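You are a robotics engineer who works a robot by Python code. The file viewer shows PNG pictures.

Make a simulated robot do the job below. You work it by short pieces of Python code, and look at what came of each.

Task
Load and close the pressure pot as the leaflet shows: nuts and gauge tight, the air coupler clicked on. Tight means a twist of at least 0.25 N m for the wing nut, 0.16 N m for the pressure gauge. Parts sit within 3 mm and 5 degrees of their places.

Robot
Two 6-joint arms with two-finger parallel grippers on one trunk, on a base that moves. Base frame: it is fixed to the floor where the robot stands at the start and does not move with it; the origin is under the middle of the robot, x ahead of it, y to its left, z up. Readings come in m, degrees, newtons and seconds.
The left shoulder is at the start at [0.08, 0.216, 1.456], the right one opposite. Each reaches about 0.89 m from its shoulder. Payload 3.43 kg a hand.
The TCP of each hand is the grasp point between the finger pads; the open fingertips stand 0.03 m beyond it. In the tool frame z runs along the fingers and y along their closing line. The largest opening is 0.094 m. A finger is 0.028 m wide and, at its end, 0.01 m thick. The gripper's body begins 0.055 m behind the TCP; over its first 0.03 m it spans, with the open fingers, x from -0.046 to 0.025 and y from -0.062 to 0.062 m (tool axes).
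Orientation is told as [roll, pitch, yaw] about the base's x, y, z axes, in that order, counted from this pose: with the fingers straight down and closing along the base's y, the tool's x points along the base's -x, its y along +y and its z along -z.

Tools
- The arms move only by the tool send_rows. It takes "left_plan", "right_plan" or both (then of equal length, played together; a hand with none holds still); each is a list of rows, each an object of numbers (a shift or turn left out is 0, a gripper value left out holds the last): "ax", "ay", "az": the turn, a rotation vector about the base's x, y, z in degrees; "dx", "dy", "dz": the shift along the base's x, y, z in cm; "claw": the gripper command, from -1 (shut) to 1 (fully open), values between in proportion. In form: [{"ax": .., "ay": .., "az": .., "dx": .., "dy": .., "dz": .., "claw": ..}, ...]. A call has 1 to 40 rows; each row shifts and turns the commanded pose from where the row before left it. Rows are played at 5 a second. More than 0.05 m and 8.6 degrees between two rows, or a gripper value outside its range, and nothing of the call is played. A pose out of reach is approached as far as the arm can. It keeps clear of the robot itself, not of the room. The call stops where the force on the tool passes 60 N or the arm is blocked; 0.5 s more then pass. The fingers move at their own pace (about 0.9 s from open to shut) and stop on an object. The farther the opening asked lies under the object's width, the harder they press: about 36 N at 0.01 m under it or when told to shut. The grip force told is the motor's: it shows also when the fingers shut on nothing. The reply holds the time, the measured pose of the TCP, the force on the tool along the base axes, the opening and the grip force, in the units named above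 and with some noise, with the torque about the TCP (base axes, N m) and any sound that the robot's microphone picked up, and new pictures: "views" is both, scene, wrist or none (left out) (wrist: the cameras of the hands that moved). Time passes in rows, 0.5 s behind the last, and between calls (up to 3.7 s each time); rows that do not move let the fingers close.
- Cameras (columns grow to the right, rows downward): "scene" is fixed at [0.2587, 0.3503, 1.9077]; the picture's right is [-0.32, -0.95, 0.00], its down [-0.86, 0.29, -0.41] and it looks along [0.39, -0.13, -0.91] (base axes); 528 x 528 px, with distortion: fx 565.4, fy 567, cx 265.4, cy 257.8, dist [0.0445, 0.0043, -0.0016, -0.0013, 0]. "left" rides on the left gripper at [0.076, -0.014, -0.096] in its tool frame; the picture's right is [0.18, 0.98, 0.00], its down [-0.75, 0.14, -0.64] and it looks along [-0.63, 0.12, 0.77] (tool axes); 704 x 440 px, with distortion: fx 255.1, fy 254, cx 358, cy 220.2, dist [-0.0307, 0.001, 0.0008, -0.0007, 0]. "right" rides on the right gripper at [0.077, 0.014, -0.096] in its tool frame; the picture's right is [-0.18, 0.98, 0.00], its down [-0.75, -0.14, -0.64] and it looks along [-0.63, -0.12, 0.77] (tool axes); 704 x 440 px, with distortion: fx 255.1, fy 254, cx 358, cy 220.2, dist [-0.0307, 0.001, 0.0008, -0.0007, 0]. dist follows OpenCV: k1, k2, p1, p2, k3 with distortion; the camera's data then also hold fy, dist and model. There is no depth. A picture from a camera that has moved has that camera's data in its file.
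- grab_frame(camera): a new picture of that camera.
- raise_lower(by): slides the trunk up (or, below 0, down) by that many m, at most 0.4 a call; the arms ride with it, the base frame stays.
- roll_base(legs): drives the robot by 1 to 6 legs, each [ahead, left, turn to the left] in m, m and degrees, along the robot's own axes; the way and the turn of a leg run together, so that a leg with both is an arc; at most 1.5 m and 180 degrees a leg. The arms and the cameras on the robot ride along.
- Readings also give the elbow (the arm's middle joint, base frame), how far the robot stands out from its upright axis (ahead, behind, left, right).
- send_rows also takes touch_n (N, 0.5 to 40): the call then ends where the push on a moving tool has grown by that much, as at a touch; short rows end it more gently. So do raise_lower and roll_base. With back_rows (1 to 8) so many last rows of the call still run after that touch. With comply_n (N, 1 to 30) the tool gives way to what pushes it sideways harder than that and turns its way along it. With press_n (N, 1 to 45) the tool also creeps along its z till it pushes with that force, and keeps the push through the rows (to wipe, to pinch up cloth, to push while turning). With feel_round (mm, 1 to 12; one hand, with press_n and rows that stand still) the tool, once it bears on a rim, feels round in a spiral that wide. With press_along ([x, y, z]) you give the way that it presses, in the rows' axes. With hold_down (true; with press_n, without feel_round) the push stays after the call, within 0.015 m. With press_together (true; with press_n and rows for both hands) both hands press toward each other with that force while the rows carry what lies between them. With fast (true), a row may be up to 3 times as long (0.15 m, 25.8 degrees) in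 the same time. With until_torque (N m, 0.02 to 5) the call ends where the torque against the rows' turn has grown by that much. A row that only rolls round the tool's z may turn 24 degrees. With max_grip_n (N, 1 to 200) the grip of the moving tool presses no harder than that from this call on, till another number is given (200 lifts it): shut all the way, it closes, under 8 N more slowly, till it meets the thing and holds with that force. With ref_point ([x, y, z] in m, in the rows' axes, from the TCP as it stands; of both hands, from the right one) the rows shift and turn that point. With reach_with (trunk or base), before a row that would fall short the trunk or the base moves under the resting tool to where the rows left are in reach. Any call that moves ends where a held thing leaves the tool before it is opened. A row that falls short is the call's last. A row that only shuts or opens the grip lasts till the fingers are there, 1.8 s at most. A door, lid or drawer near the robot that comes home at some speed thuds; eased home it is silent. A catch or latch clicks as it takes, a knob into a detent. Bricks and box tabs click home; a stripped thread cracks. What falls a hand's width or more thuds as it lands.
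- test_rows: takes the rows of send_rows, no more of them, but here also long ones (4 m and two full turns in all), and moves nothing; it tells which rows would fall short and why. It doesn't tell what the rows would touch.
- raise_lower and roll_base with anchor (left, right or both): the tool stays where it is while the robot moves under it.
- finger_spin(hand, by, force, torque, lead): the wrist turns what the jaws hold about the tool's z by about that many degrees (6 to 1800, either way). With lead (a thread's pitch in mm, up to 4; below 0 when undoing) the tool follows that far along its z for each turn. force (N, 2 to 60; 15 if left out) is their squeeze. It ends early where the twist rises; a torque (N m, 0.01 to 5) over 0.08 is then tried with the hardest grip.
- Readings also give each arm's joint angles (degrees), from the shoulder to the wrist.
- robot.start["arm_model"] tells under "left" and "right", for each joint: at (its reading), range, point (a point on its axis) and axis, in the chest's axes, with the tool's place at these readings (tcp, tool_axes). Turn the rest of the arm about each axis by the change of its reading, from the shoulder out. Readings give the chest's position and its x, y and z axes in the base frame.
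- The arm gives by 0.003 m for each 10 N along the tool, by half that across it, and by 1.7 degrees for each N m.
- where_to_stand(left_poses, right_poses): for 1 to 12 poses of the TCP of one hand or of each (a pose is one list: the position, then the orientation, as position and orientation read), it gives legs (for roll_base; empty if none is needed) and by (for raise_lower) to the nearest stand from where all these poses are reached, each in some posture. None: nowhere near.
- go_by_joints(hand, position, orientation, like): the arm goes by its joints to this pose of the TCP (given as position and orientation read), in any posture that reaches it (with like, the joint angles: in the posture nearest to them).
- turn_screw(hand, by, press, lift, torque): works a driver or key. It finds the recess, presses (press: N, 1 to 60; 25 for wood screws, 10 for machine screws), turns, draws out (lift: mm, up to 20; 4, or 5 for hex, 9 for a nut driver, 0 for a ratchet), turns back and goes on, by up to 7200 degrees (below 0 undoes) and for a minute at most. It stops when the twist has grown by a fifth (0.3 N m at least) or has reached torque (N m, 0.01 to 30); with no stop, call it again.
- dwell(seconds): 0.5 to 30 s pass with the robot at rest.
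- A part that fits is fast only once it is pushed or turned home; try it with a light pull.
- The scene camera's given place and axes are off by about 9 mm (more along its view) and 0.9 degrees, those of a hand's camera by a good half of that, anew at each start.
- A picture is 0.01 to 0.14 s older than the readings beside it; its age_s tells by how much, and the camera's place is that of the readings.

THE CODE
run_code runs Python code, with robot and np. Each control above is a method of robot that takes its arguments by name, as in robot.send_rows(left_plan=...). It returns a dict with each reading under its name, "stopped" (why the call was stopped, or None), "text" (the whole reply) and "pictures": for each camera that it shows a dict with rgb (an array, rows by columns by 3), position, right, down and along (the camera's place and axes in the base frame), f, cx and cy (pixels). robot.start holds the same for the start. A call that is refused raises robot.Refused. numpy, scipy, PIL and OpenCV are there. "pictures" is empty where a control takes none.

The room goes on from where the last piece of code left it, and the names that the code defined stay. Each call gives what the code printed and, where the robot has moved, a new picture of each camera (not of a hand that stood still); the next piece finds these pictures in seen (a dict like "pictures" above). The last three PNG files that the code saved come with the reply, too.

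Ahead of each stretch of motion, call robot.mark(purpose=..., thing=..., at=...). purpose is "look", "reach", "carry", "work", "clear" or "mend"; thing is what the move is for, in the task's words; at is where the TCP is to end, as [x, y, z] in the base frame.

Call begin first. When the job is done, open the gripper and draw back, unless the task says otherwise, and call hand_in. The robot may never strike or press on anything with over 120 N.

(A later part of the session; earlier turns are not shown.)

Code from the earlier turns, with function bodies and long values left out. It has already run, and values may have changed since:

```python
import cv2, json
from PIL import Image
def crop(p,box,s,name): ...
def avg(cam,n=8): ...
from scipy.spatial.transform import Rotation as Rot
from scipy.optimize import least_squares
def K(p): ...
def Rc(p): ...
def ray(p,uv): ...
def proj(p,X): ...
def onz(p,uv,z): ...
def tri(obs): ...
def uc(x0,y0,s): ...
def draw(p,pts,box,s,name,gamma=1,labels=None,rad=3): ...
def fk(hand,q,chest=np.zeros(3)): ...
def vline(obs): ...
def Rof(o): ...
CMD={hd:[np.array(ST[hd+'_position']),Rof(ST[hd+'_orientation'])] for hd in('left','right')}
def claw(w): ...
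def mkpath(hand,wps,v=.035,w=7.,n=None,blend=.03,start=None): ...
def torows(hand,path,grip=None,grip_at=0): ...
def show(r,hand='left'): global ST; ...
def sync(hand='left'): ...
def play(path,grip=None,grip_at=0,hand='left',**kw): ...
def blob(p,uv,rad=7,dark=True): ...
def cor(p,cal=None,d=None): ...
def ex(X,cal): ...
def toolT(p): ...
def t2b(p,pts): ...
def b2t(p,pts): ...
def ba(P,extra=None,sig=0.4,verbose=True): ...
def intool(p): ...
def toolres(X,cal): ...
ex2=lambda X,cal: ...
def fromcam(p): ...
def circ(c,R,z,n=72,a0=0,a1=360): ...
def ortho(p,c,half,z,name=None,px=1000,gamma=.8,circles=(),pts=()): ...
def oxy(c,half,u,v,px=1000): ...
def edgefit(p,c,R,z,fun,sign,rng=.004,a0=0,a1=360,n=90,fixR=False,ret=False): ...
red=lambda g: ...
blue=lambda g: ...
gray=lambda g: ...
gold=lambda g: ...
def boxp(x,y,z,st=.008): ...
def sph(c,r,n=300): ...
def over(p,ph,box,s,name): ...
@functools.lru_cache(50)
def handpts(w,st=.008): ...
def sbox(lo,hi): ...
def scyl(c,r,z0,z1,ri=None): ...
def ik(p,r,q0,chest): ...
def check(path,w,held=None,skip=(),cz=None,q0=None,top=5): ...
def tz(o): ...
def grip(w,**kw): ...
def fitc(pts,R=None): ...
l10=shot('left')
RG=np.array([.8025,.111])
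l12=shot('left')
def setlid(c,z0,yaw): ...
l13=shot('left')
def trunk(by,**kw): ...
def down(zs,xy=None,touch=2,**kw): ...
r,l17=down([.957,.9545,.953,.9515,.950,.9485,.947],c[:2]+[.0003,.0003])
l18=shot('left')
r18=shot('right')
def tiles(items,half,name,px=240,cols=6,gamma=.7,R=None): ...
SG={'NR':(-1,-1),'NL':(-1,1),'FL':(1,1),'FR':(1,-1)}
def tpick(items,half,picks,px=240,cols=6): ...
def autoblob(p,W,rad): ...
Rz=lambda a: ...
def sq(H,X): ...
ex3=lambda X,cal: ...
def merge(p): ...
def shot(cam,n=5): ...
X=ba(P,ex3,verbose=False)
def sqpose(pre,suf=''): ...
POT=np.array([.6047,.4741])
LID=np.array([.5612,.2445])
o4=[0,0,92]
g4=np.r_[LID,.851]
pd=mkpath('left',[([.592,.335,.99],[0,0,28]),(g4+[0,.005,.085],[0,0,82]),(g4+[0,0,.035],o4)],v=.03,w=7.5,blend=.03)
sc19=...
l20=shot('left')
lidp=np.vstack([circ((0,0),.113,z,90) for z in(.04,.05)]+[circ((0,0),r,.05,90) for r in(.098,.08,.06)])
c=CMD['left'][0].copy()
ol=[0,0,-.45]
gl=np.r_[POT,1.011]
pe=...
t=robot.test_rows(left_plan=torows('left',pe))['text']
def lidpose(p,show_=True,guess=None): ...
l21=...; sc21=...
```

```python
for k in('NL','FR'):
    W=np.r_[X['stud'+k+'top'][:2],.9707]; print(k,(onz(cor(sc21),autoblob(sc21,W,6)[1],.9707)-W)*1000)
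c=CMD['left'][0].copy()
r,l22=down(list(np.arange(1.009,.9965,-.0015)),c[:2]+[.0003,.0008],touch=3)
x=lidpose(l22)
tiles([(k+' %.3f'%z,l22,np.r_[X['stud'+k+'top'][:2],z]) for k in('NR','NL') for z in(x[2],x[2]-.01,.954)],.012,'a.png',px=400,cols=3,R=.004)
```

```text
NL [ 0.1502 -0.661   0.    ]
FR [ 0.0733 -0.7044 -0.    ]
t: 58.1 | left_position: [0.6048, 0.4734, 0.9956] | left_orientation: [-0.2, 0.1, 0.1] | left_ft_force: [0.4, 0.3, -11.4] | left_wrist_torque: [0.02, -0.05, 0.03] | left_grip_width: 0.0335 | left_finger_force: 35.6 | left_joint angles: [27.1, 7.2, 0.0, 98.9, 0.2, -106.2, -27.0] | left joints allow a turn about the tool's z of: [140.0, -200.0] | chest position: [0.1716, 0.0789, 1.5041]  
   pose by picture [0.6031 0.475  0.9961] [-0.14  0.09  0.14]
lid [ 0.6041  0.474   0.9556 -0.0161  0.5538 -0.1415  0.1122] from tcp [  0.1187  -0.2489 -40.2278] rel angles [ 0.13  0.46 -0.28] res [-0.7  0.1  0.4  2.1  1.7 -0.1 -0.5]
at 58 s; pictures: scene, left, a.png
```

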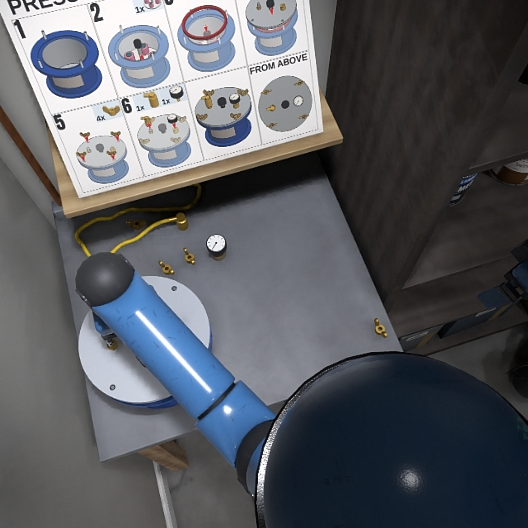

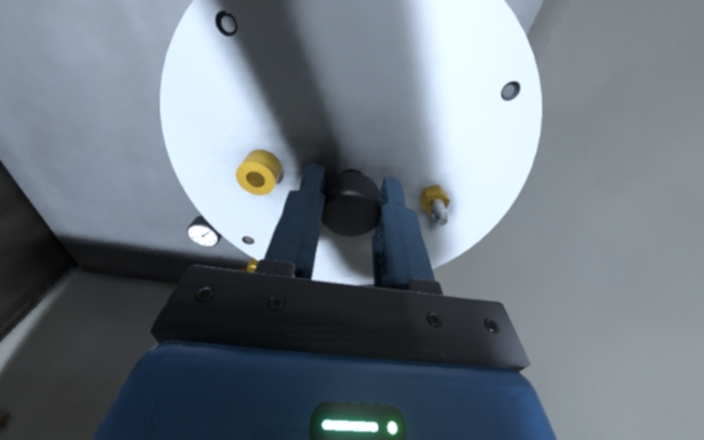

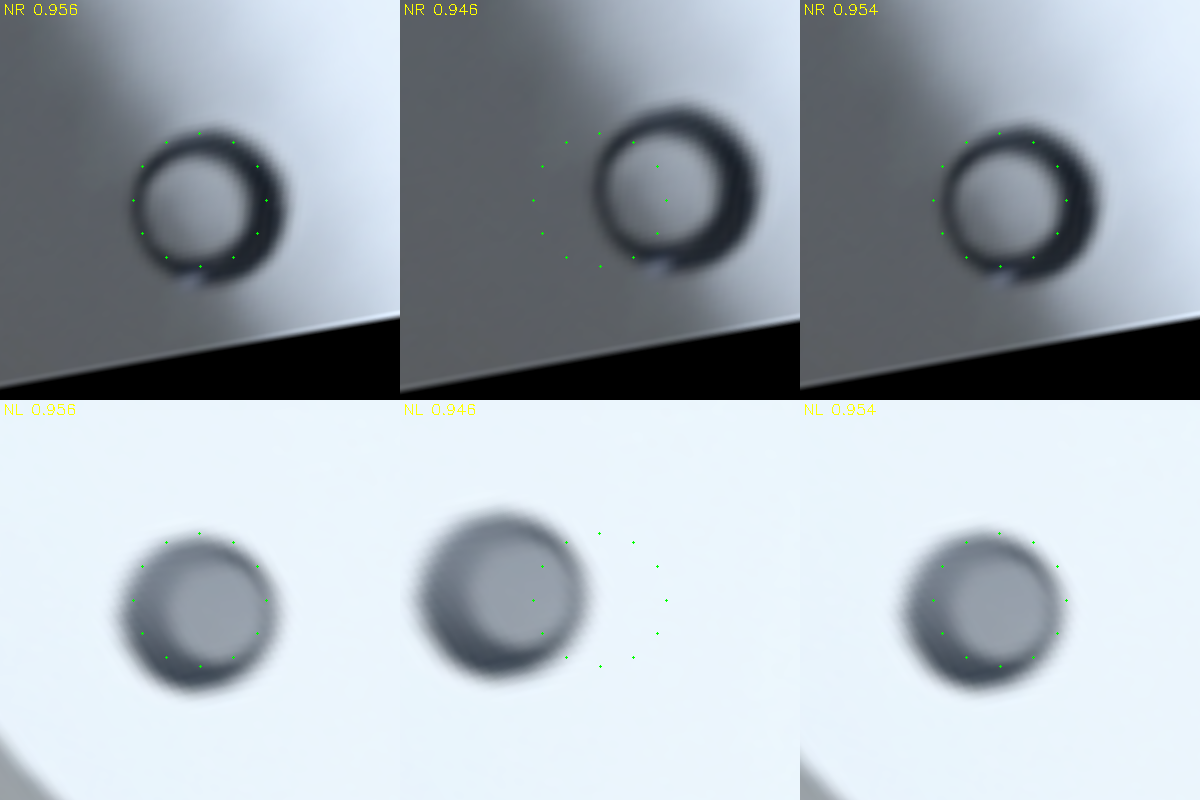

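```python
r,l23=down([.993,.988,.983,.980,.978,.9765,.975,.9735,.972,.9705,.969,.9675],touch=10)
x=lidpose(l23); r23=shot('right'); crop(r23,(620,200,704,300),10,'b.png')
```

```text
t: 60.6 | left_position: [0.604, 0.4747, 0.9768] | left_orientation: [-0.4, 0.3, 0.1] | left_ft_force: [0.5, 0.8, -8.9] | left_wrist_torque: [-0.13, -0.05, -0.07] | left_grip_width: 0.0335 | left_finger_force: 36.4 | left_joint angles: [27.0, 6.9, 0.0, 95.8, 0.3, -103.1, -26.8] | left joints allow a turn about the tool's z of: [140.0, -200.0] | chest position: [0.1713, 0.0793, 1.5041] | stopped in row 10 (left hand): the force on the tool changed by as much as was asked; the commanded pose now lies on the row's line, as far along as the tool got | STOPPED stopped in row 10 (left hand): the force on the tool changed by as much as was asked; the commanded pose now lies on the row's line, as far along as the tool got
   pose by picture [0.605  0.4743 0.9768] [-0.54  0.24  0.14]
lid [ 0.6046  0.4745  0.9369 -0.9629  1.0612  0.0771  0.1121] from tcp [  0.0953  -0.0373 -39.9183] rel angles [-0.42  0.82 -0.07] res [-2.  -0.7 -0.9  0.6  3.7 -7.3 -0.8]
   pose by picture [ 0.48   -0.1347  1.0271] [  0.05 -11.92  20.09]
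at 61 s; pictures: scene, left, b.png
```

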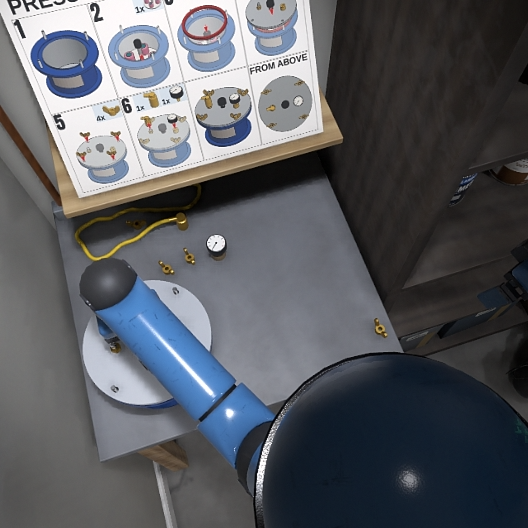

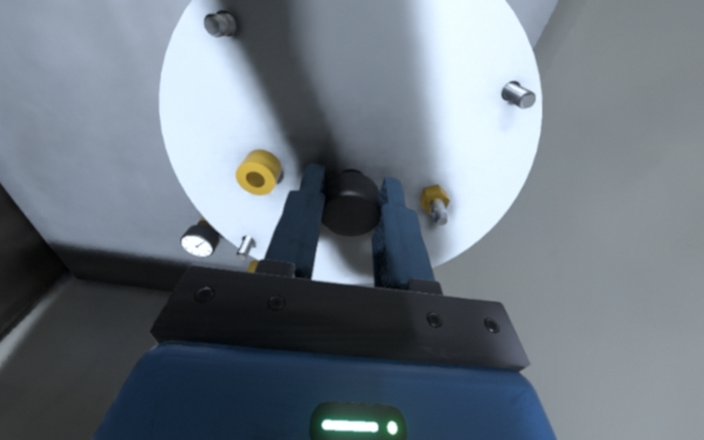

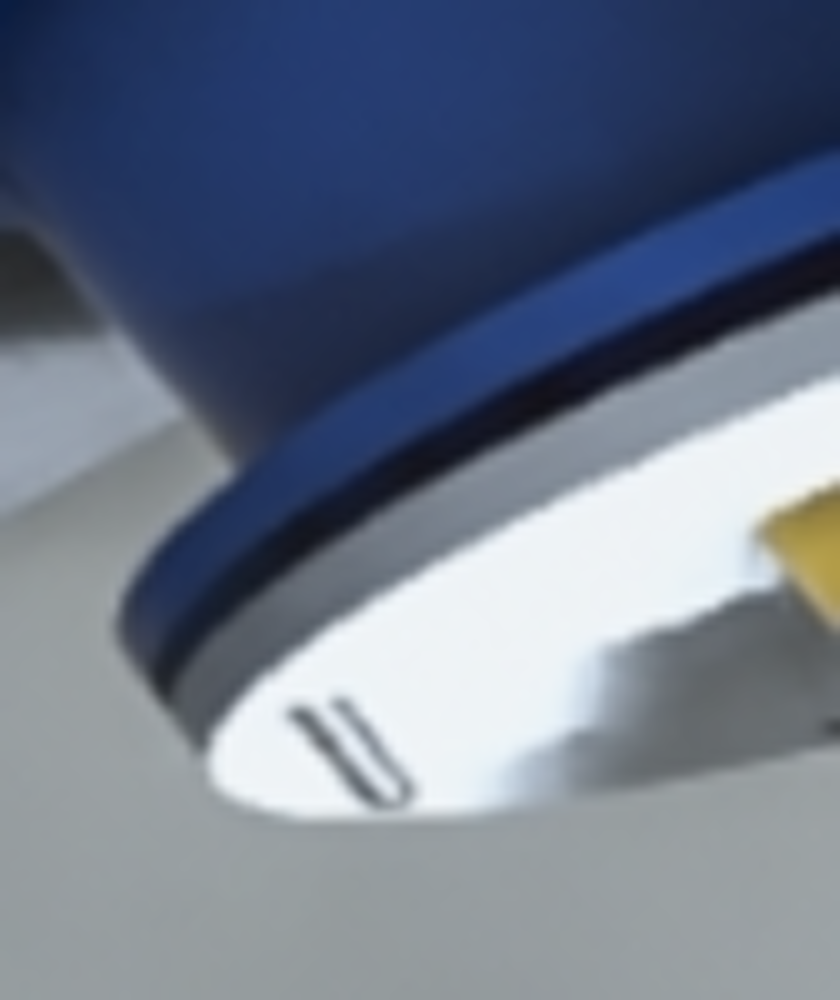

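```python
def unwrap(p,c,R,a0,a1,z0,z1,gamma=.6,W=1400,H=300,lines=()):
    a=np.radians(np.linspace(a0,a1,W)); z=np.linspace(z1,z0,H); A,Z=np.meshgrid(a,z)
    uv=proj(cor(p),np.c_[c[0]+R*np.cos(A.ravel()),c[1]+R*np.sin(A.ravel()),Z.ravel()]).astype(np.float32).reshape(H,W,2)
    im=cv2.remap((255*(p['rgb']/255.)**gamma).astype(np.uint8),uv[...,0],uv[...,1],cv2.INTER_CUBIC)
    for zz in lines: im[int((z1-zz)/(z1-z0)*(H-1)),::8]=(0,255,0)
    for aa in range(int(np.ceil(a0/20))*20,int(a1),20): cv2.putText(im,str(aa),(int((aa-a0)/(a1-a0)*W),14),0,.5,(255,255,0),1)
    return im
ln=(.9105,.9155,.9205,.9255,.9305,.9355)
Image.fromarray(np.vstack([unwrap(r18,POT,.088,240,360,.905,.94,lines=ln),unwrap(r18,POT,.1125,240,360,.905,.94,lines=ln),unwrap(r23,POT,.1125,240,360,.905,.94,lines=ln)])).save('a.png')
Image.fromarray(np.vstack([unwrap(p,POT,.0775,-20,180,.912,.935,lines=ln[1:4]) for p in(l17,l18)]+[unwrap(sc19,POT,.0775,-80,120,.905,.945,lines=ln[1:4])])).save('b.png')
Image.fromarray(np.vstack([unwrap(l10,POT,.0895,40,140,.91,.93,lines=ln[:4]),unwrap(l10,POT,.0895,220,320,.91,.93,lines=ln[:4]),unwrap(l10,POT,.0765,140,220,.91,.93,lines=ln[:4])])).save('c.png')
```

```text
at 61 s; pictures: a.png, b.png, c.png
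```

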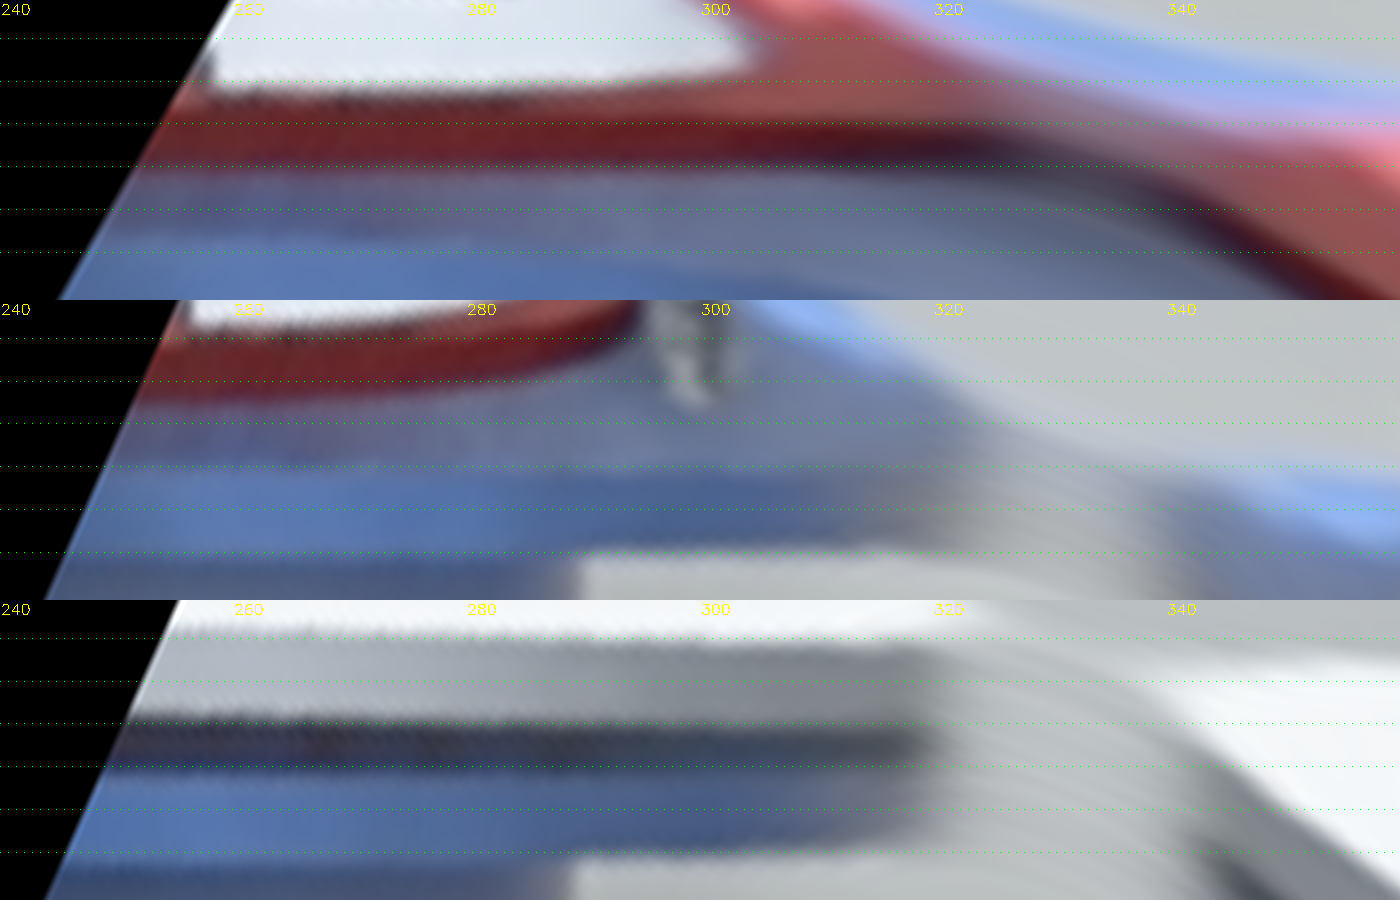

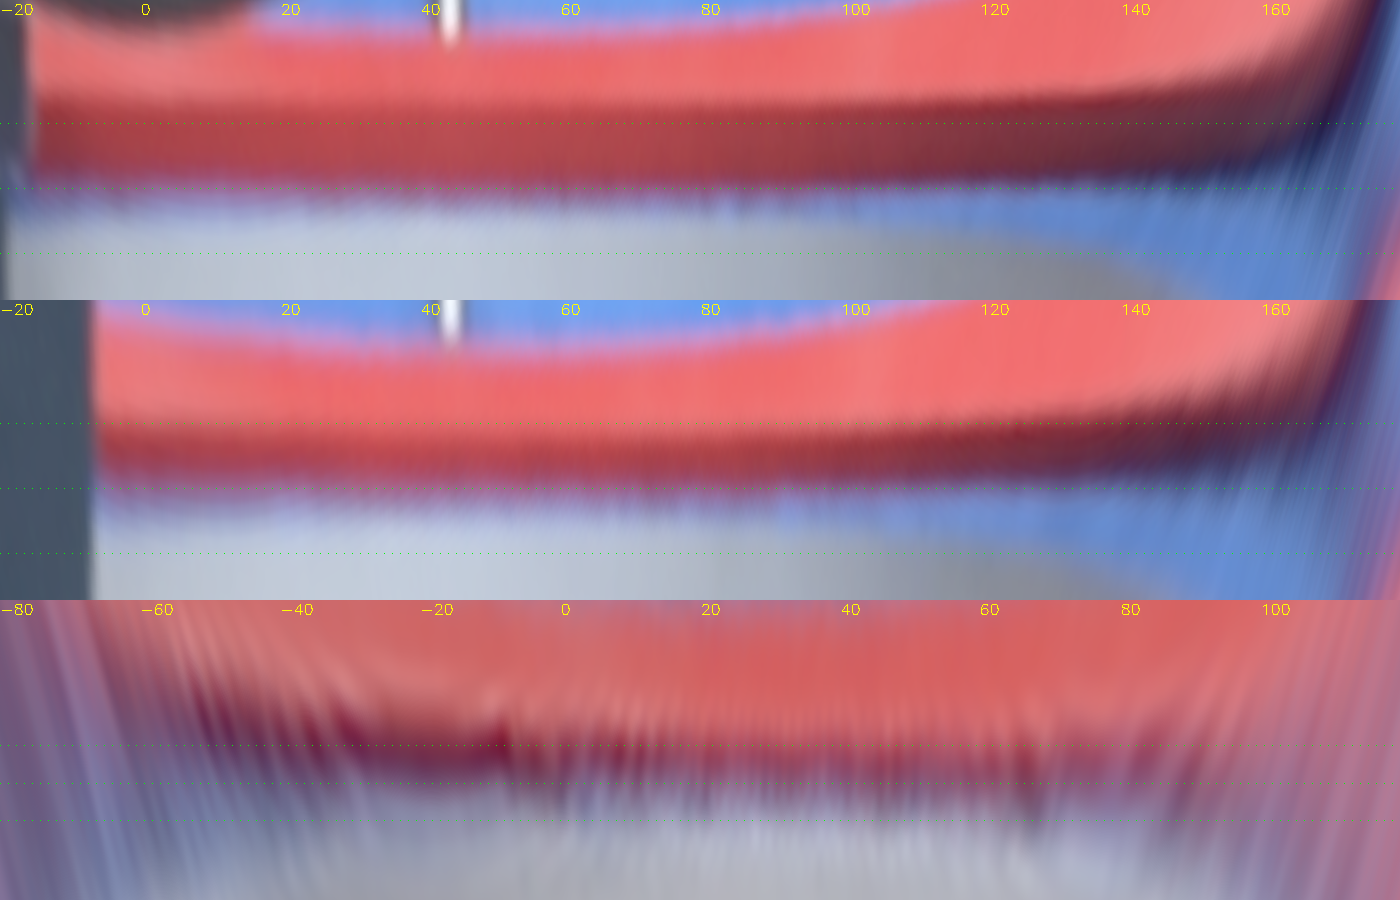

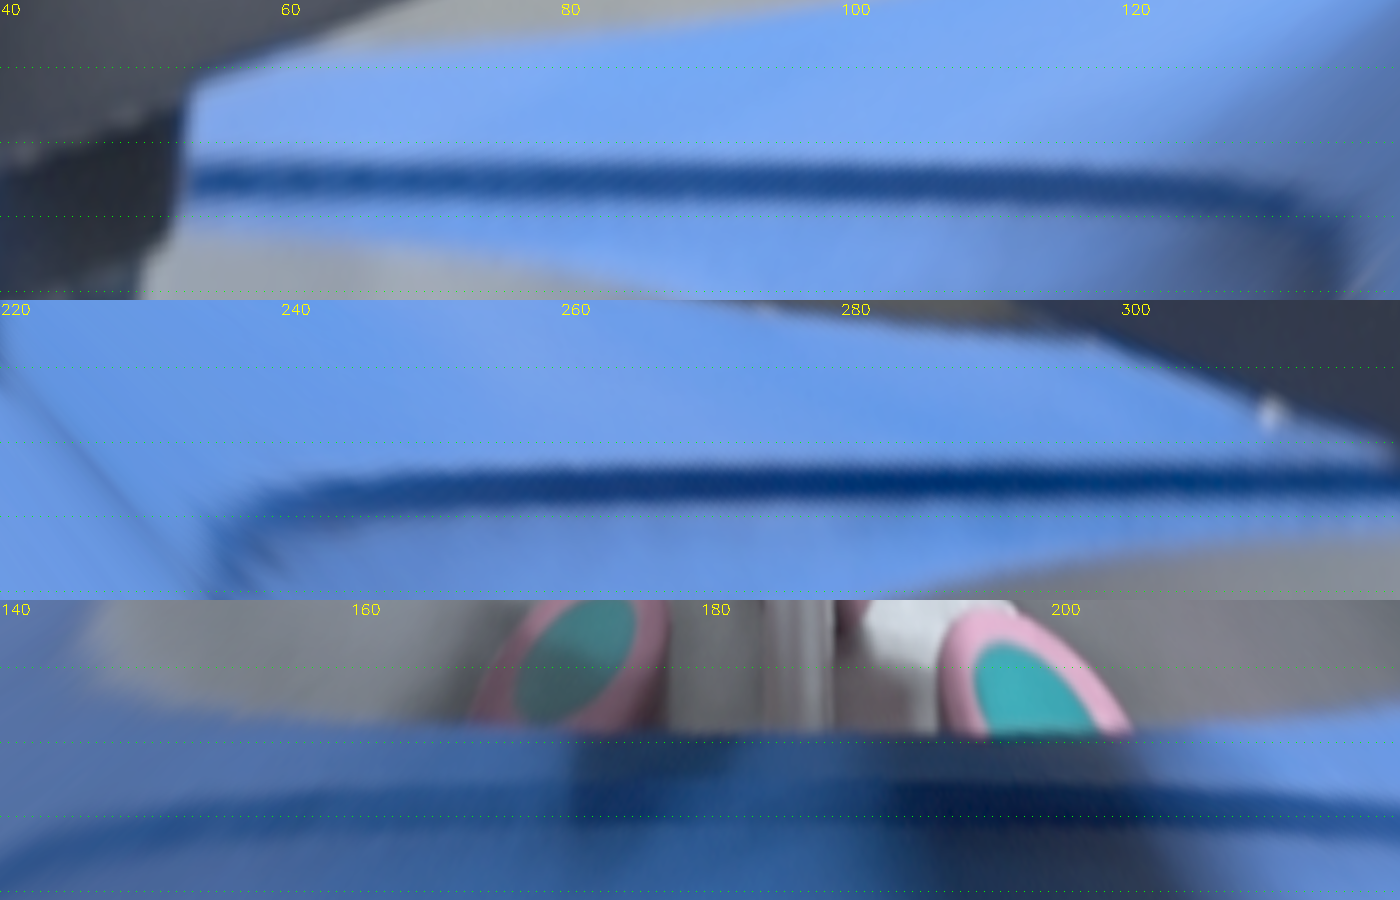

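```python
c=CMD['left'][0].copy(); rr=CMD['left'][1]
play([(c-[0,0,z],rr) for z in(.002,.004,.005,.005,.005)])
l24=shot('left'); r24=shot('right')
Image.fromarray(np.vstack([unwrap(p,POT,.1125,240,360,.905,.94,lines=ln) for p in(r23,r24)])).save('a.png')
```

```text
t: 61.6 | left_position: [0.6041, 0.4749, 0.9765] | left_orientation: [-0.7, -0.2, -0.2] | left_ft_force: [2.2, 1.7, 2.3] | left_mean force: [1.0, 2.01, 2.12] | left_wrist_torque: [-0.41, -0.02, 0.0] | left_grip_width: 0.0335 | left_finger_force: 36.3 | left_joint angles: [27.3, 6.9, 0.0, 95.6, 0.7, -102.7, -27.3] | left joints allow a turn about the tool's z of: [140.0, -200.0] | chest position: [0.1699, 0.0801, 1.5032]  
   off cmd mm [-0.9    -0.      4.6888] deg [-0.7  -0.2   0.25]
   pose by picture [0.6043 0.4744 0.9764] [-0.75 -0.14 -0.24]
   pose by picture [ 0.4798 -0.1353  1.0272] [  0.06 -11.99  19.98]
at 62 s; pictures: scene, a.png
```

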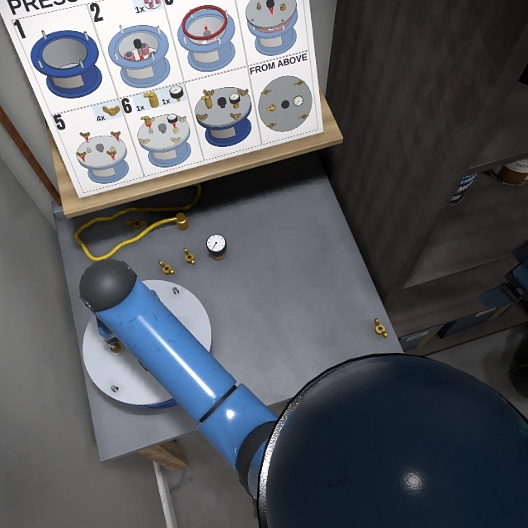

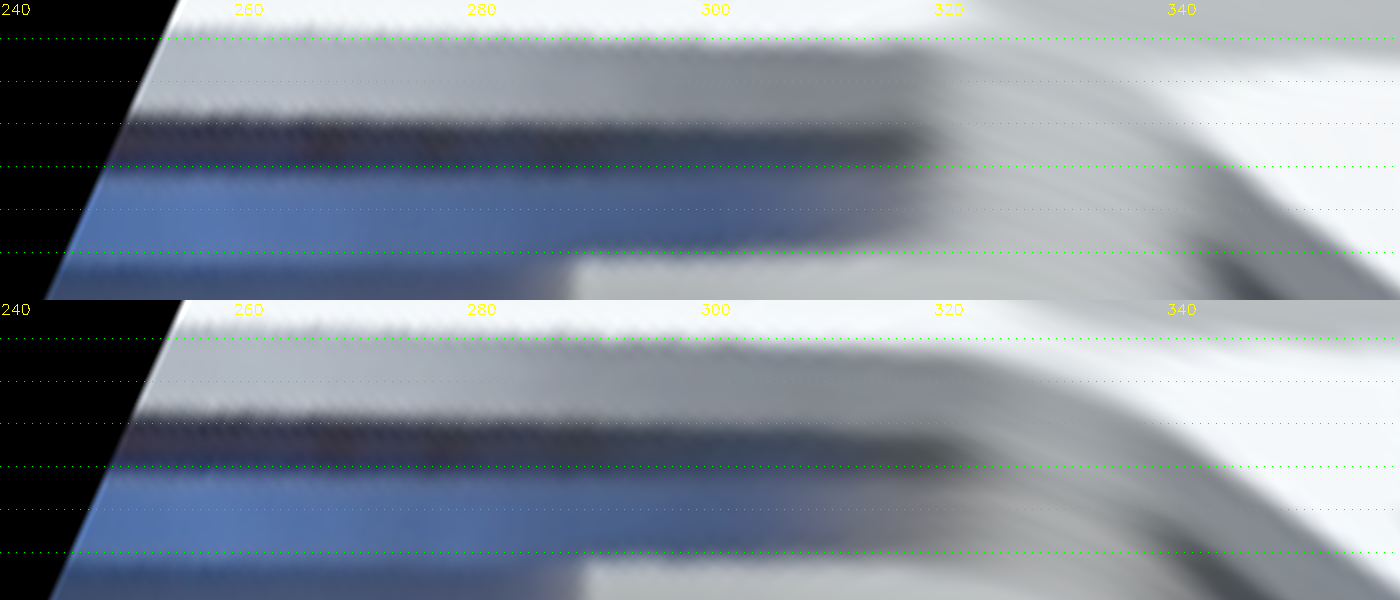

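```python
def rimpose(p,R=.1122):
    t,_=toolT(p); z=t[2]-.0403; q=cor(p); yaw=p['ori'][2]
    uv=np.vstack([edgefit(p,t,.1125,z,gray,-1,a0=a+yaw,a1=b+yaw,n=n,ret=True)[1] for a,b,n in((62,125,40),(140,150,6),(232,308,40),(-4,4,12))])
    D=np.array([ray(q,u)[1] for u in uv]); o=q['position']
    def f(x):
        n=Rot.from_euler('xyz',[x[3],x[4],yaw],degrees=True).apply([0,0,1.]); pts=o+D*(((x[:3]-o)@n)/(D@n))[:,None]
        return (np.linalg.norm(pts-x[:3],axis=1)-R)/2e-4
    s=least_squares(f,np.r_[t[:2],z,0,0],loss='soft_l1',x_scale=[1e-3]*3+[.5]*2); return s.x
for p in(l20,l21,l22,l23,l24): print(rimpose(p))
tiles([(k+' %.3f'%z,l24,np.r_[X['stud'+k+'top'][:2],z]) for k in('NR','NL','FR') for z in(.934,.937,.954)],.012,'a.png',px=400,cols=3,R=.0048)
Image.fromarray(np.vstack([unwrap(p,RG,.078,-70,50,.795,.815,lines=(.80,.805,.81)) for p in(l12,l13)]+[unwrap(p,POT,.088,200,270,.90,.945,lines=(.9155,.9205,.9255,.9305),gamma=.45) for p in(l17,l18)])).save('b.png')
Image.fromarray(np.hstack([ortho(p,POT+[-.03,-.07],.04,.9205,px=700,gamma=.45,circles=[(POT,.089),(POT,.0755)]) for p in(l17,l18)])).save('c.png')
```

```text
[ 0.5603  0.246   0.8101 -0.1683  0.8707]
[ 0.6053  0.4731  0.9709 -0.1463  1.2445]
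[ 0.6051  0.4741  0.9558 -0.0829  1.2593]
[ 0.6046  0.4741  0.9367 -0.6977  1.0346]
[ 0.6044  0.474   0.9363 -0.9565  0.677 ]
at 62 s; pictures: a.png, b.png, c.png
```

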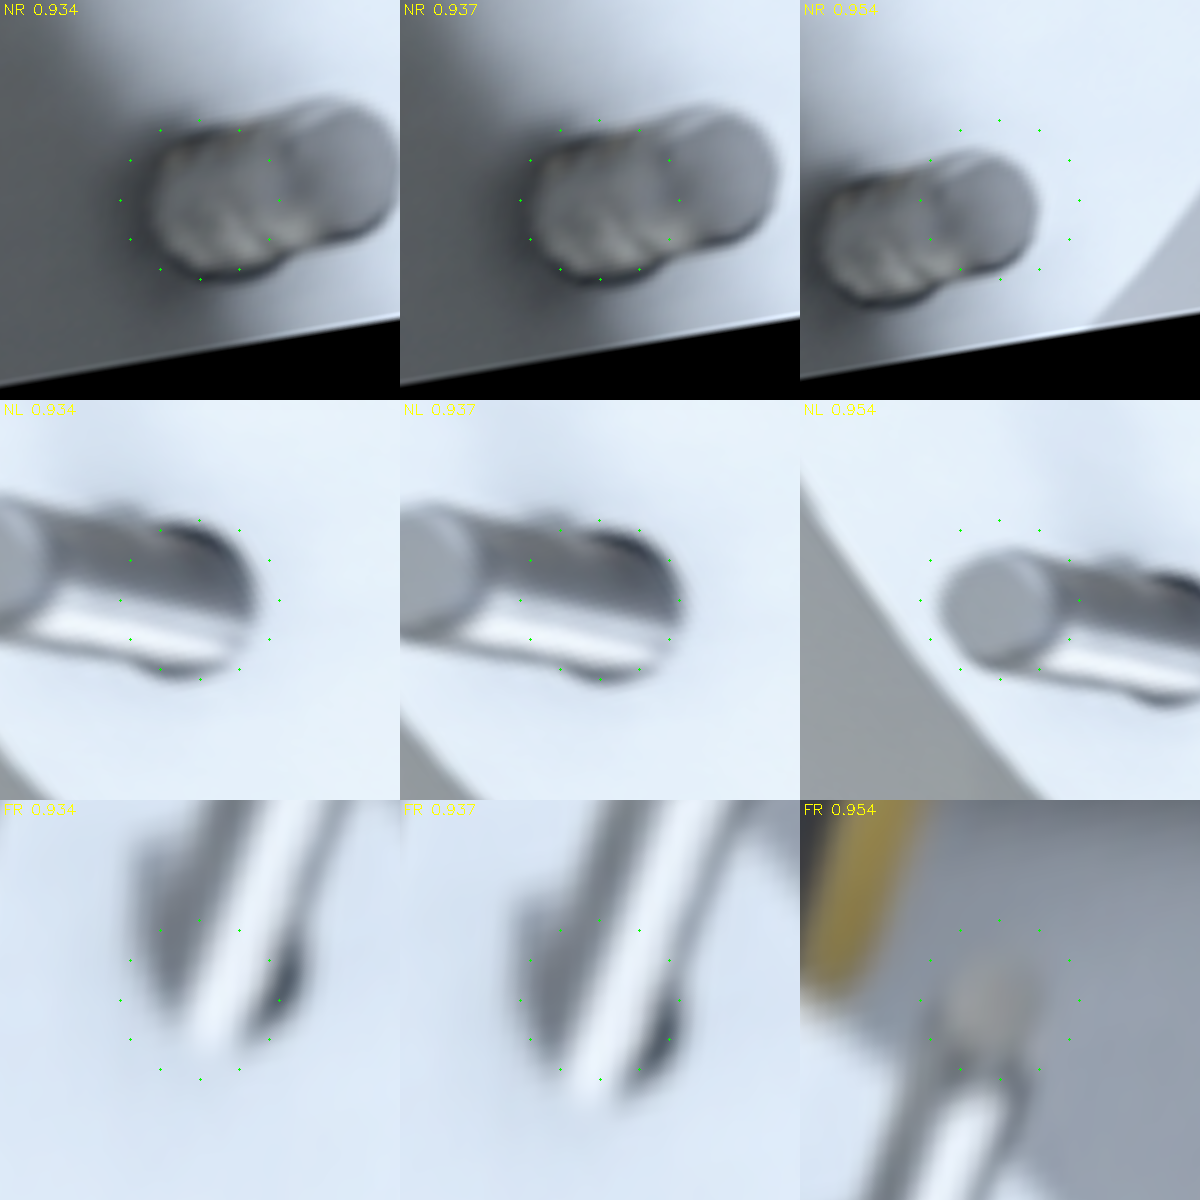

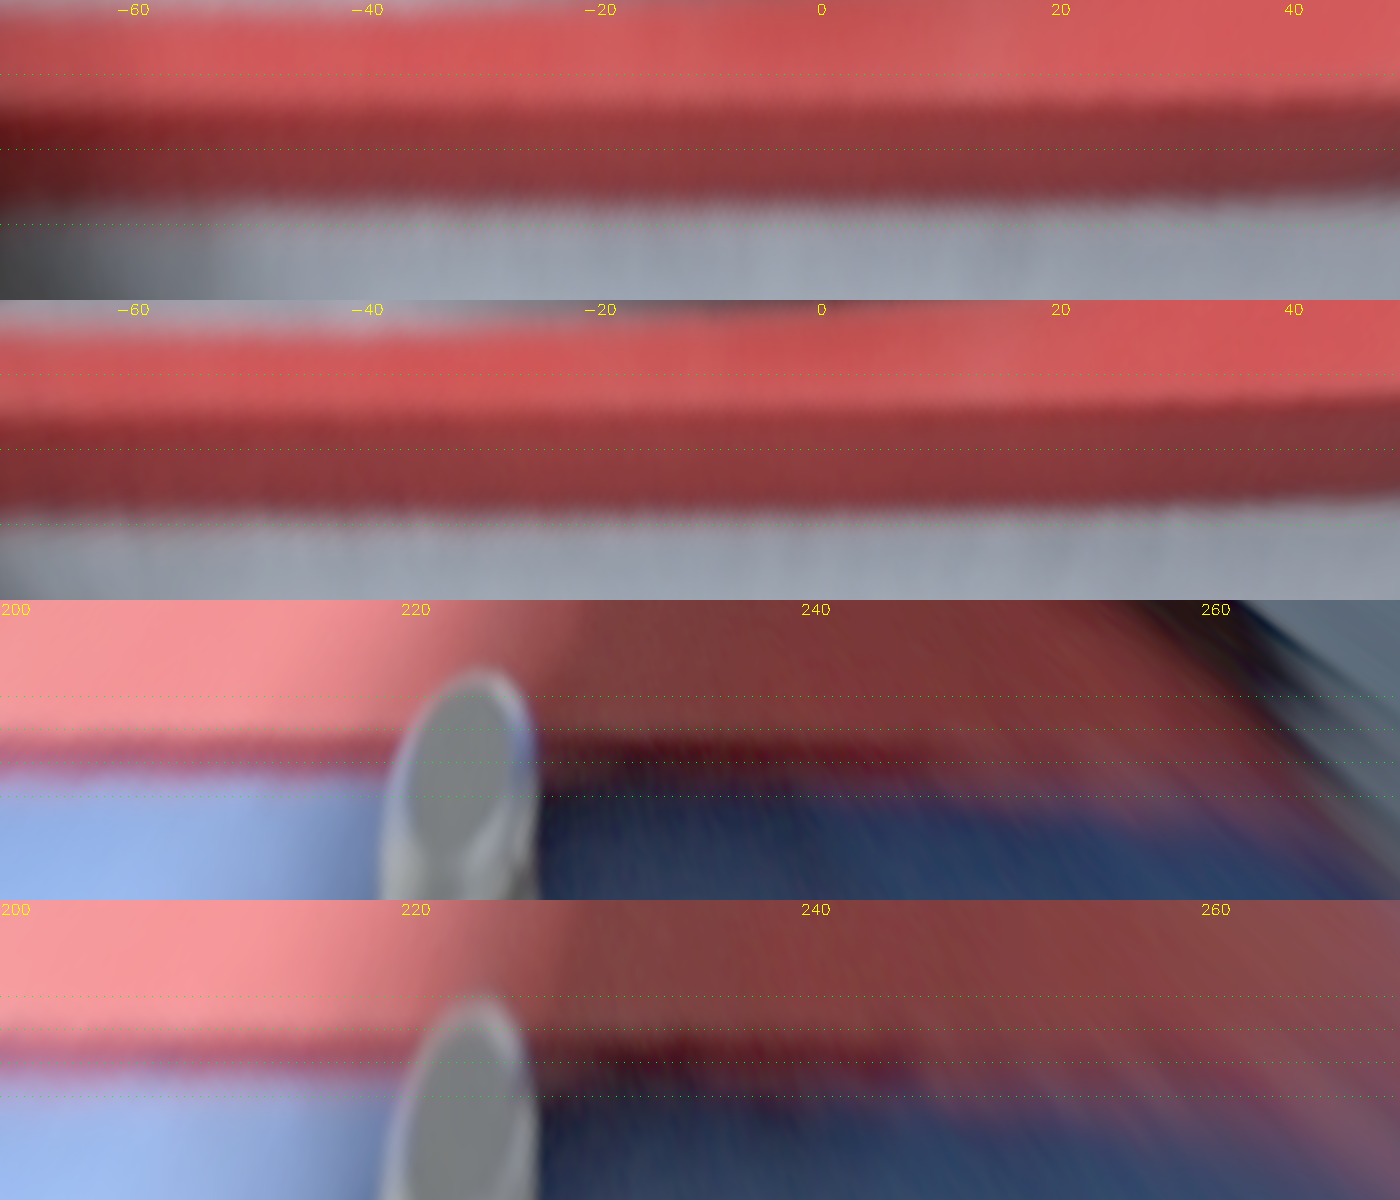

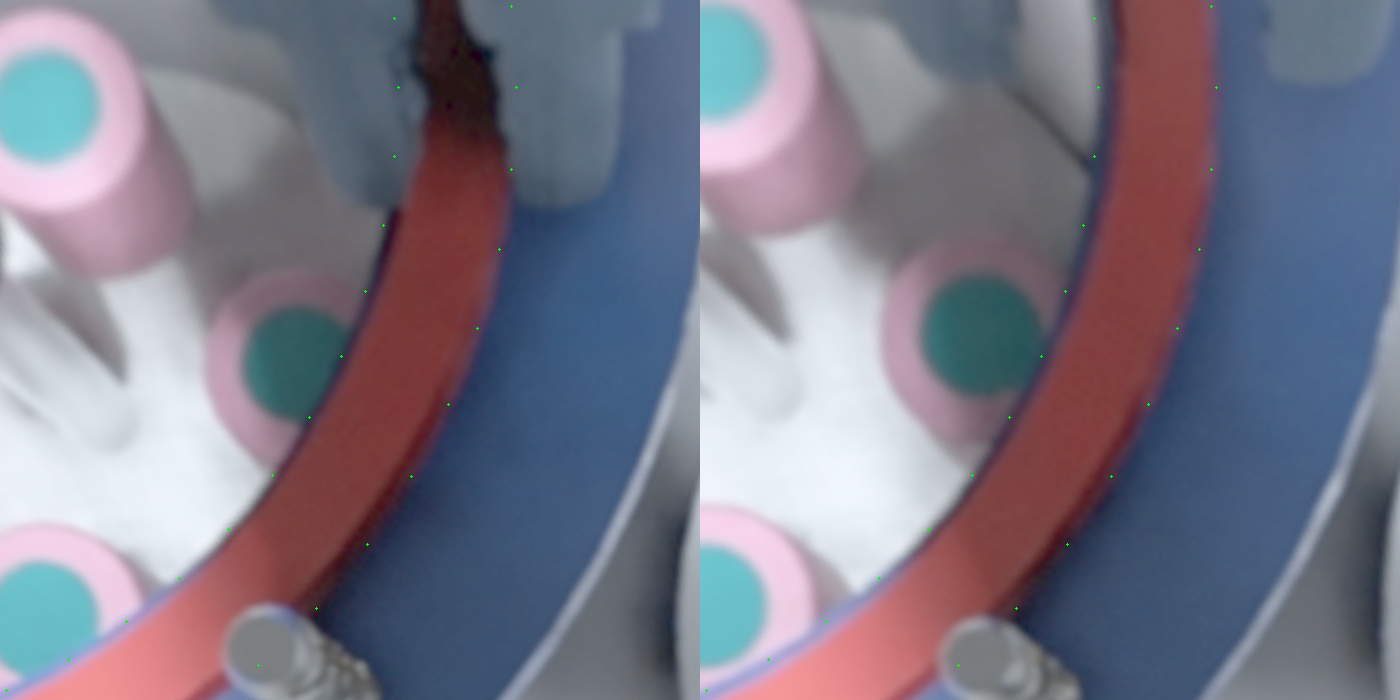

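```python
c=CMD['left'][0].copy(); rr=CMD['left'][1]; cseat=c.copy(); dd=np.array([-.24,.97,0])
robot.mark(purpose='mend',thing='gasket',at=(c+.003*dd).tolist())
play([(c+s*dd,rr) for s in(.001,.002,.003,.003,.003)])
l25=shot('left'); r25=shot('right'); print(rimpose(l25))
Image.fromarray(np.vstack([unwrap(p,POT,.1125,240,360,.905,.94,lines=ln) for p in(r24,r25)])).save('a.png')
```

```text
t: 62.7 | left_position: [0.604, 0.475, 0.9765] | left_orientation: [-0.7, -0.2, -0.2] | left_ft_force: [2.4, -5.7, 2.3] | left_mean force: [2.08, -4.25, 2.55] | left_wrist_torque: [-0.43, -0.03, 0.07] | left_grip_width: 0.0335 | left_finger_force: 36.3 | left_joint angles: [27.5, 7.0, 0.0, 95.5, 0.8, -102.6, -27.5] | left joints allow a turn about the tool's z of: [140.0, -200.0] | chest position: [0.1706, 0.0766, 1.5043]  
   off cmd mm [-0.28   -2.81    4.6888] deg [-0.7  -0.2   0.25]
   pose by picture [0.6042 0.4745 0.9764] [-0.77 -0.15 -0.23]
   pose by picture [ 0.4792 -0.1372  1.0266] [  0.14 -12.13  20.02]
[ 0.6044  0.4741  0.9364 -0.9866  0.6991]
at 63 s; pictures: scene, a.png
```

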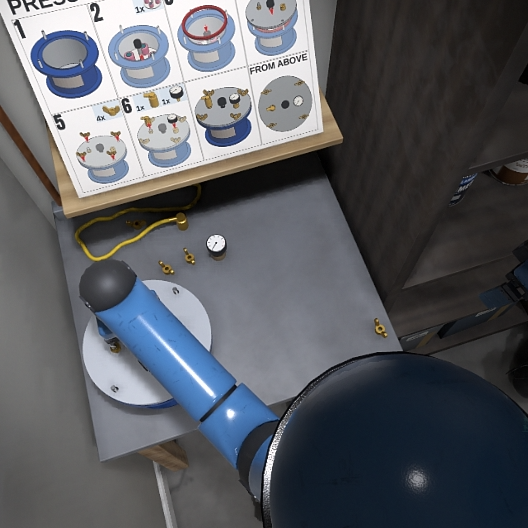

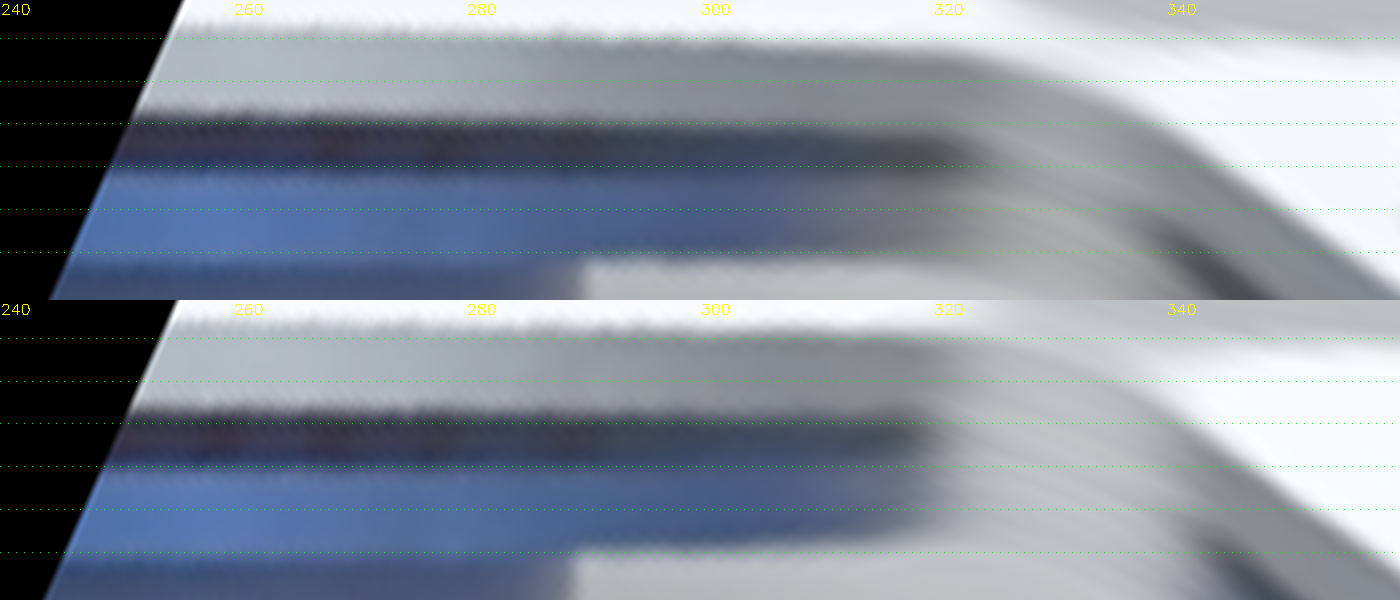

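```python
c=CMD['left'][0].copy(); rr=CMD['left'][1]; dd=np.array([-.08,1,0])
robot.mark(purpose='mend',thing='gasket',at=(c+.0045*dd).tolist())
play([(c+s*dd,rr) for s in(.0015,.003,.0045,.0045,.0045)])
l26=shot('left'); r26=shot('right'); print(rimpose(l26))
Image.fromarray(np.vstack([unwrap(p,POT,.1125,240,360,.905,.94,lines=ln) for p in(r25,r26)])).save('a.png')
tiles([(k,p,np.r_[X['stud'+k+'top'][:2],.954]) for k in('NR','NL') for p in(l24,l25,l26)],.014,'b.png',px=400,cols=3,R=.004)
```

```text
t: 63.8 | left_position: [0.6042, 0.4764, 0.9768] | left_orientation: [-0.7, -0.1, -0.3] | left_ft_force: [0.3, -10.3, 2.4] | left_mean force: [0.45, -10.61, 2.33] | left_wrist_torque: [-0.25, -0.06, 0.07] | left_grip_width: 0.0335 | left_finger_force: 35.3 | left_joint angles: [27.8, 7.2, 0.0, 95.1, 0.6, -102.6, -27.8] | left joints allow a turn about the tool's z of: [140.0, -200.0] | chest position: [0.1705, 0.0763, 1.505]  
   off cmd mm [ 0.28   -5.91    4.9888] deg [-0.7  -0.1   0.15]
   pose by picture [0.6037 0.475  0.9761] [-0.62 -0.04 -0.19]
   pose by picture [ 0.4784 -0.1382  1.0277] [  0.25 -12.11  20.  ]
[ 0.6045  0.475   0.9364 -0.9505  0.8675]
at 64 s; pictures: scene, a.png, b.png
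```

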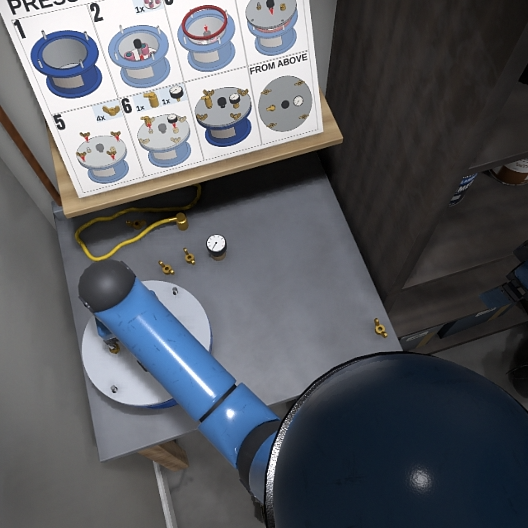

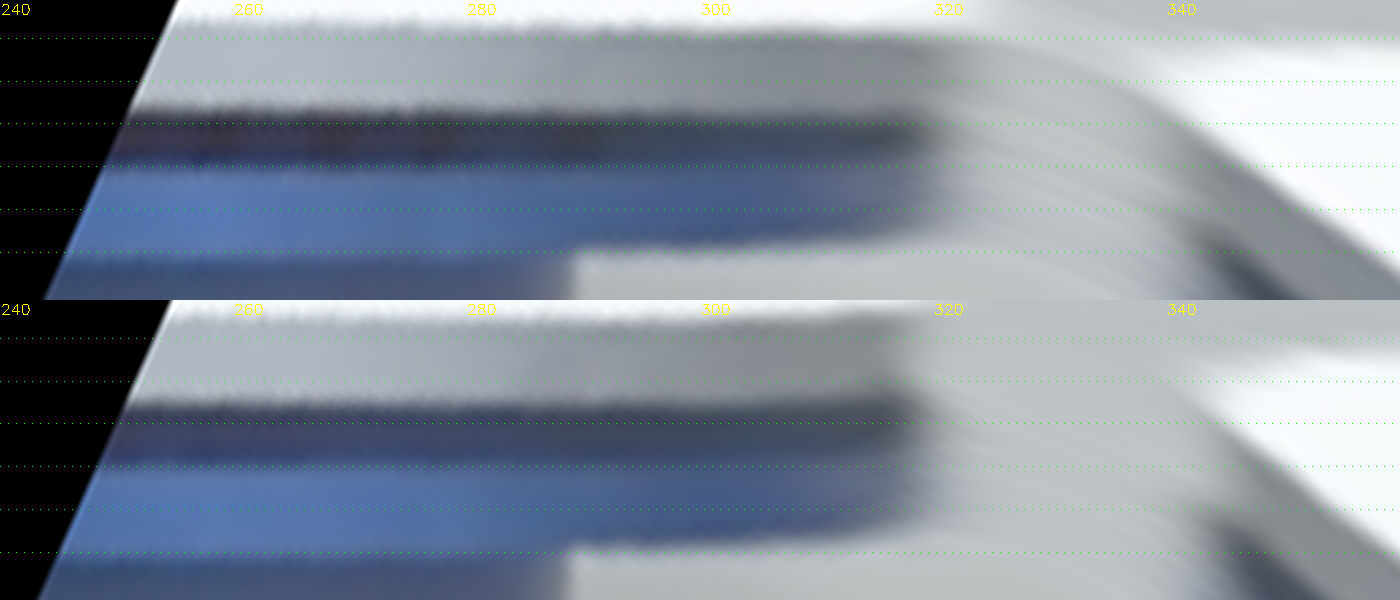

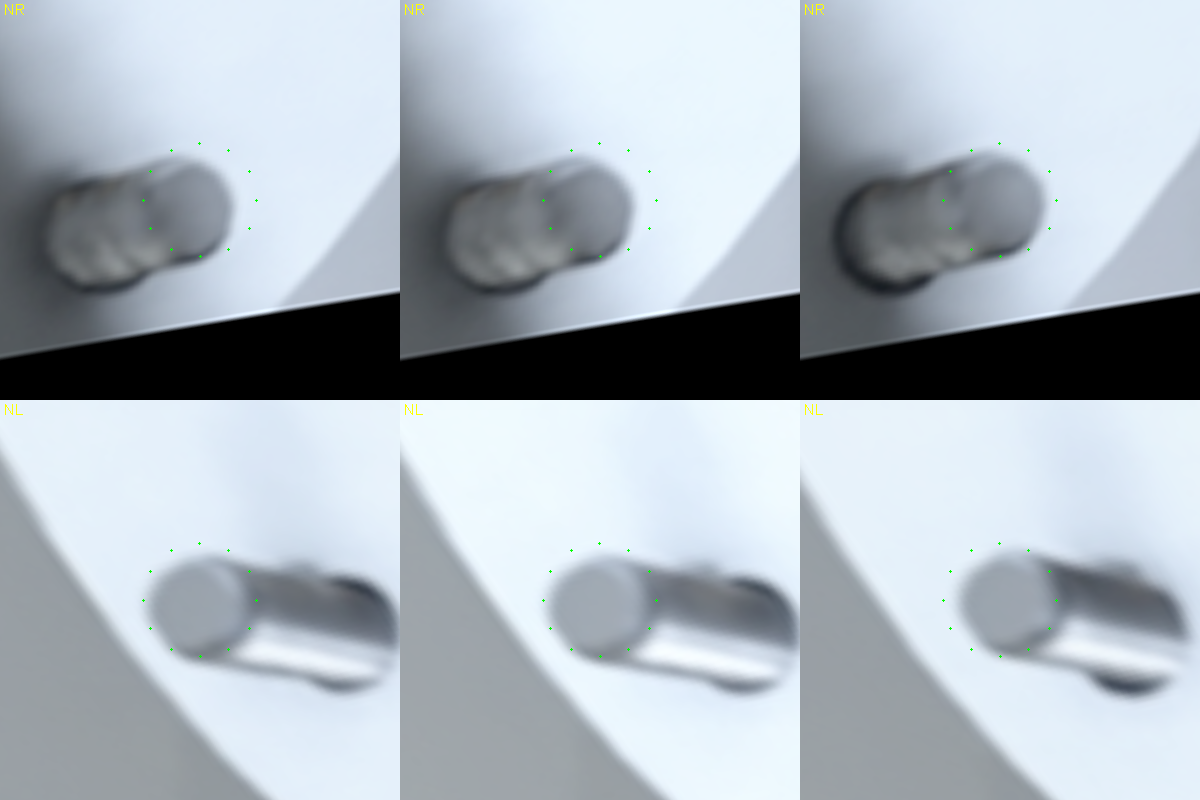

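```python
rr=CMD['left'][1]; c0=np.array([.6047,.4743,cseat[2]])
u=np.array([-np.sin(np.radians(6)),np.cos(np.radians(6))])
side=np.r_[POT-u*(.0892+.1122+.007),.978]
robot.mark(purpose='mend',thing='gasket',at=side.tolist())
pf=[(c0+[0,.003,.001],rr),(c0+[0,0,.003],rr),(c0+[0,0,.007],rr),(c0+[0,0,.014],rr),(c0+[0,0,.024],rr),(c0+[0,0,.035],rr),(c0+[0,0,.045],rr)]
pf+=mkpath('left',[([c0[0],c0[1]-.01,1.024],None),([side[0],side[1]+.005,1.024],None),(side,None)],start=pf[-1],v=.028,blend=.014)
check(pf[7:],.034,lidp,skip=['lid','lidknob','port','nip','table'])
play(pf); l27=shot('left'); r27=shot('right'); sc27=shot('scene',10); print(rimpose(l27)); lidpose(l27)
for p in(sc19,sc27): print('flange',edgefit(p,POT,.1127,.9205,blue,-1,a0=-60,a1=150),'ring',edgefit(p,POT,.0875,.925,red,-1,a0=-60,a1=240),edgefit(p,POT,.078,.925,red,1,a0=-60,a1=240))
ortho(l27,POT,.125,.9205,'a.png',circles=[(POT,.089),(POT,.1127)])
```

```text
11 rows; ik err 0.0; q min [  -4.    4.    0.  100.    0. -112.  -27.] max [  26.    8.    0.  108.    0. -103.    3.]
    held-flange 9@10, held-studNR 19@0, held-studFR 19@0, held-studFL 19@0, held-studNL 19@0
t: 67.9 | left_position: [0.6258, 0.2675, 0.9782] | left_orientation: [-0.1, 0.0, -0.1] | left_ft_force: [0.0, -0.2, -11.1] | left_wrist_torque: [0.0, 0.0, 0.0] | left_grip_width: 0.0334 | left_finger_force: 35.9 | left_joint angles: [-4.3, 3.4, 0.0, 100.1, 0.0, -103.6, 4.2] | left joints allow a turn about the tool's z of: [170.0, -160.0] | chest position: [0.172, 0.0792, 1.5035]  
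   off cmd mm [-0.6837  0.6584  0.2   ] deg [-0.1   0.    0.35]
   pose by picture [0.6248 0.266  0.9791] [ 0.04  0.03 -0.11]
   pose by picture [ 0.4802 -0.1364  1.0261] [  0.03 -11.92  19.95]
[ 0.6237  0.2666  0.9384 -0.1484  0.7071]
lid [ 0.6249  0.2664  0.9386 -0.103   1.8364 -0.2478  0.1121] from tcp [ -0.4108  -0.3487 -39.9918] rel angles [-0.15  1.81 -0.13] res [ 0.4 -0.5 -0.5 -0.1  0.3  2.2 -0.8]
flange (array([0.6048, 0.4743, 0.1122]), 87, 0.21) ring (array([0.6047, 0.4732, 0.0881]), 90, 0.24) (array([0.6043, 0.4733, 0.0775]), 90, 0.39)
flange (array([0.6049, 0.4743, 0.1121]), 87, 0.2) ring (array([0.6047, 0.4733, 0.0881]), 90, 0.18) (array([0.6043, 0.4735, 0.0775]), 90, 0.4)
at 68 s; pictures: scene, left, a.png
```

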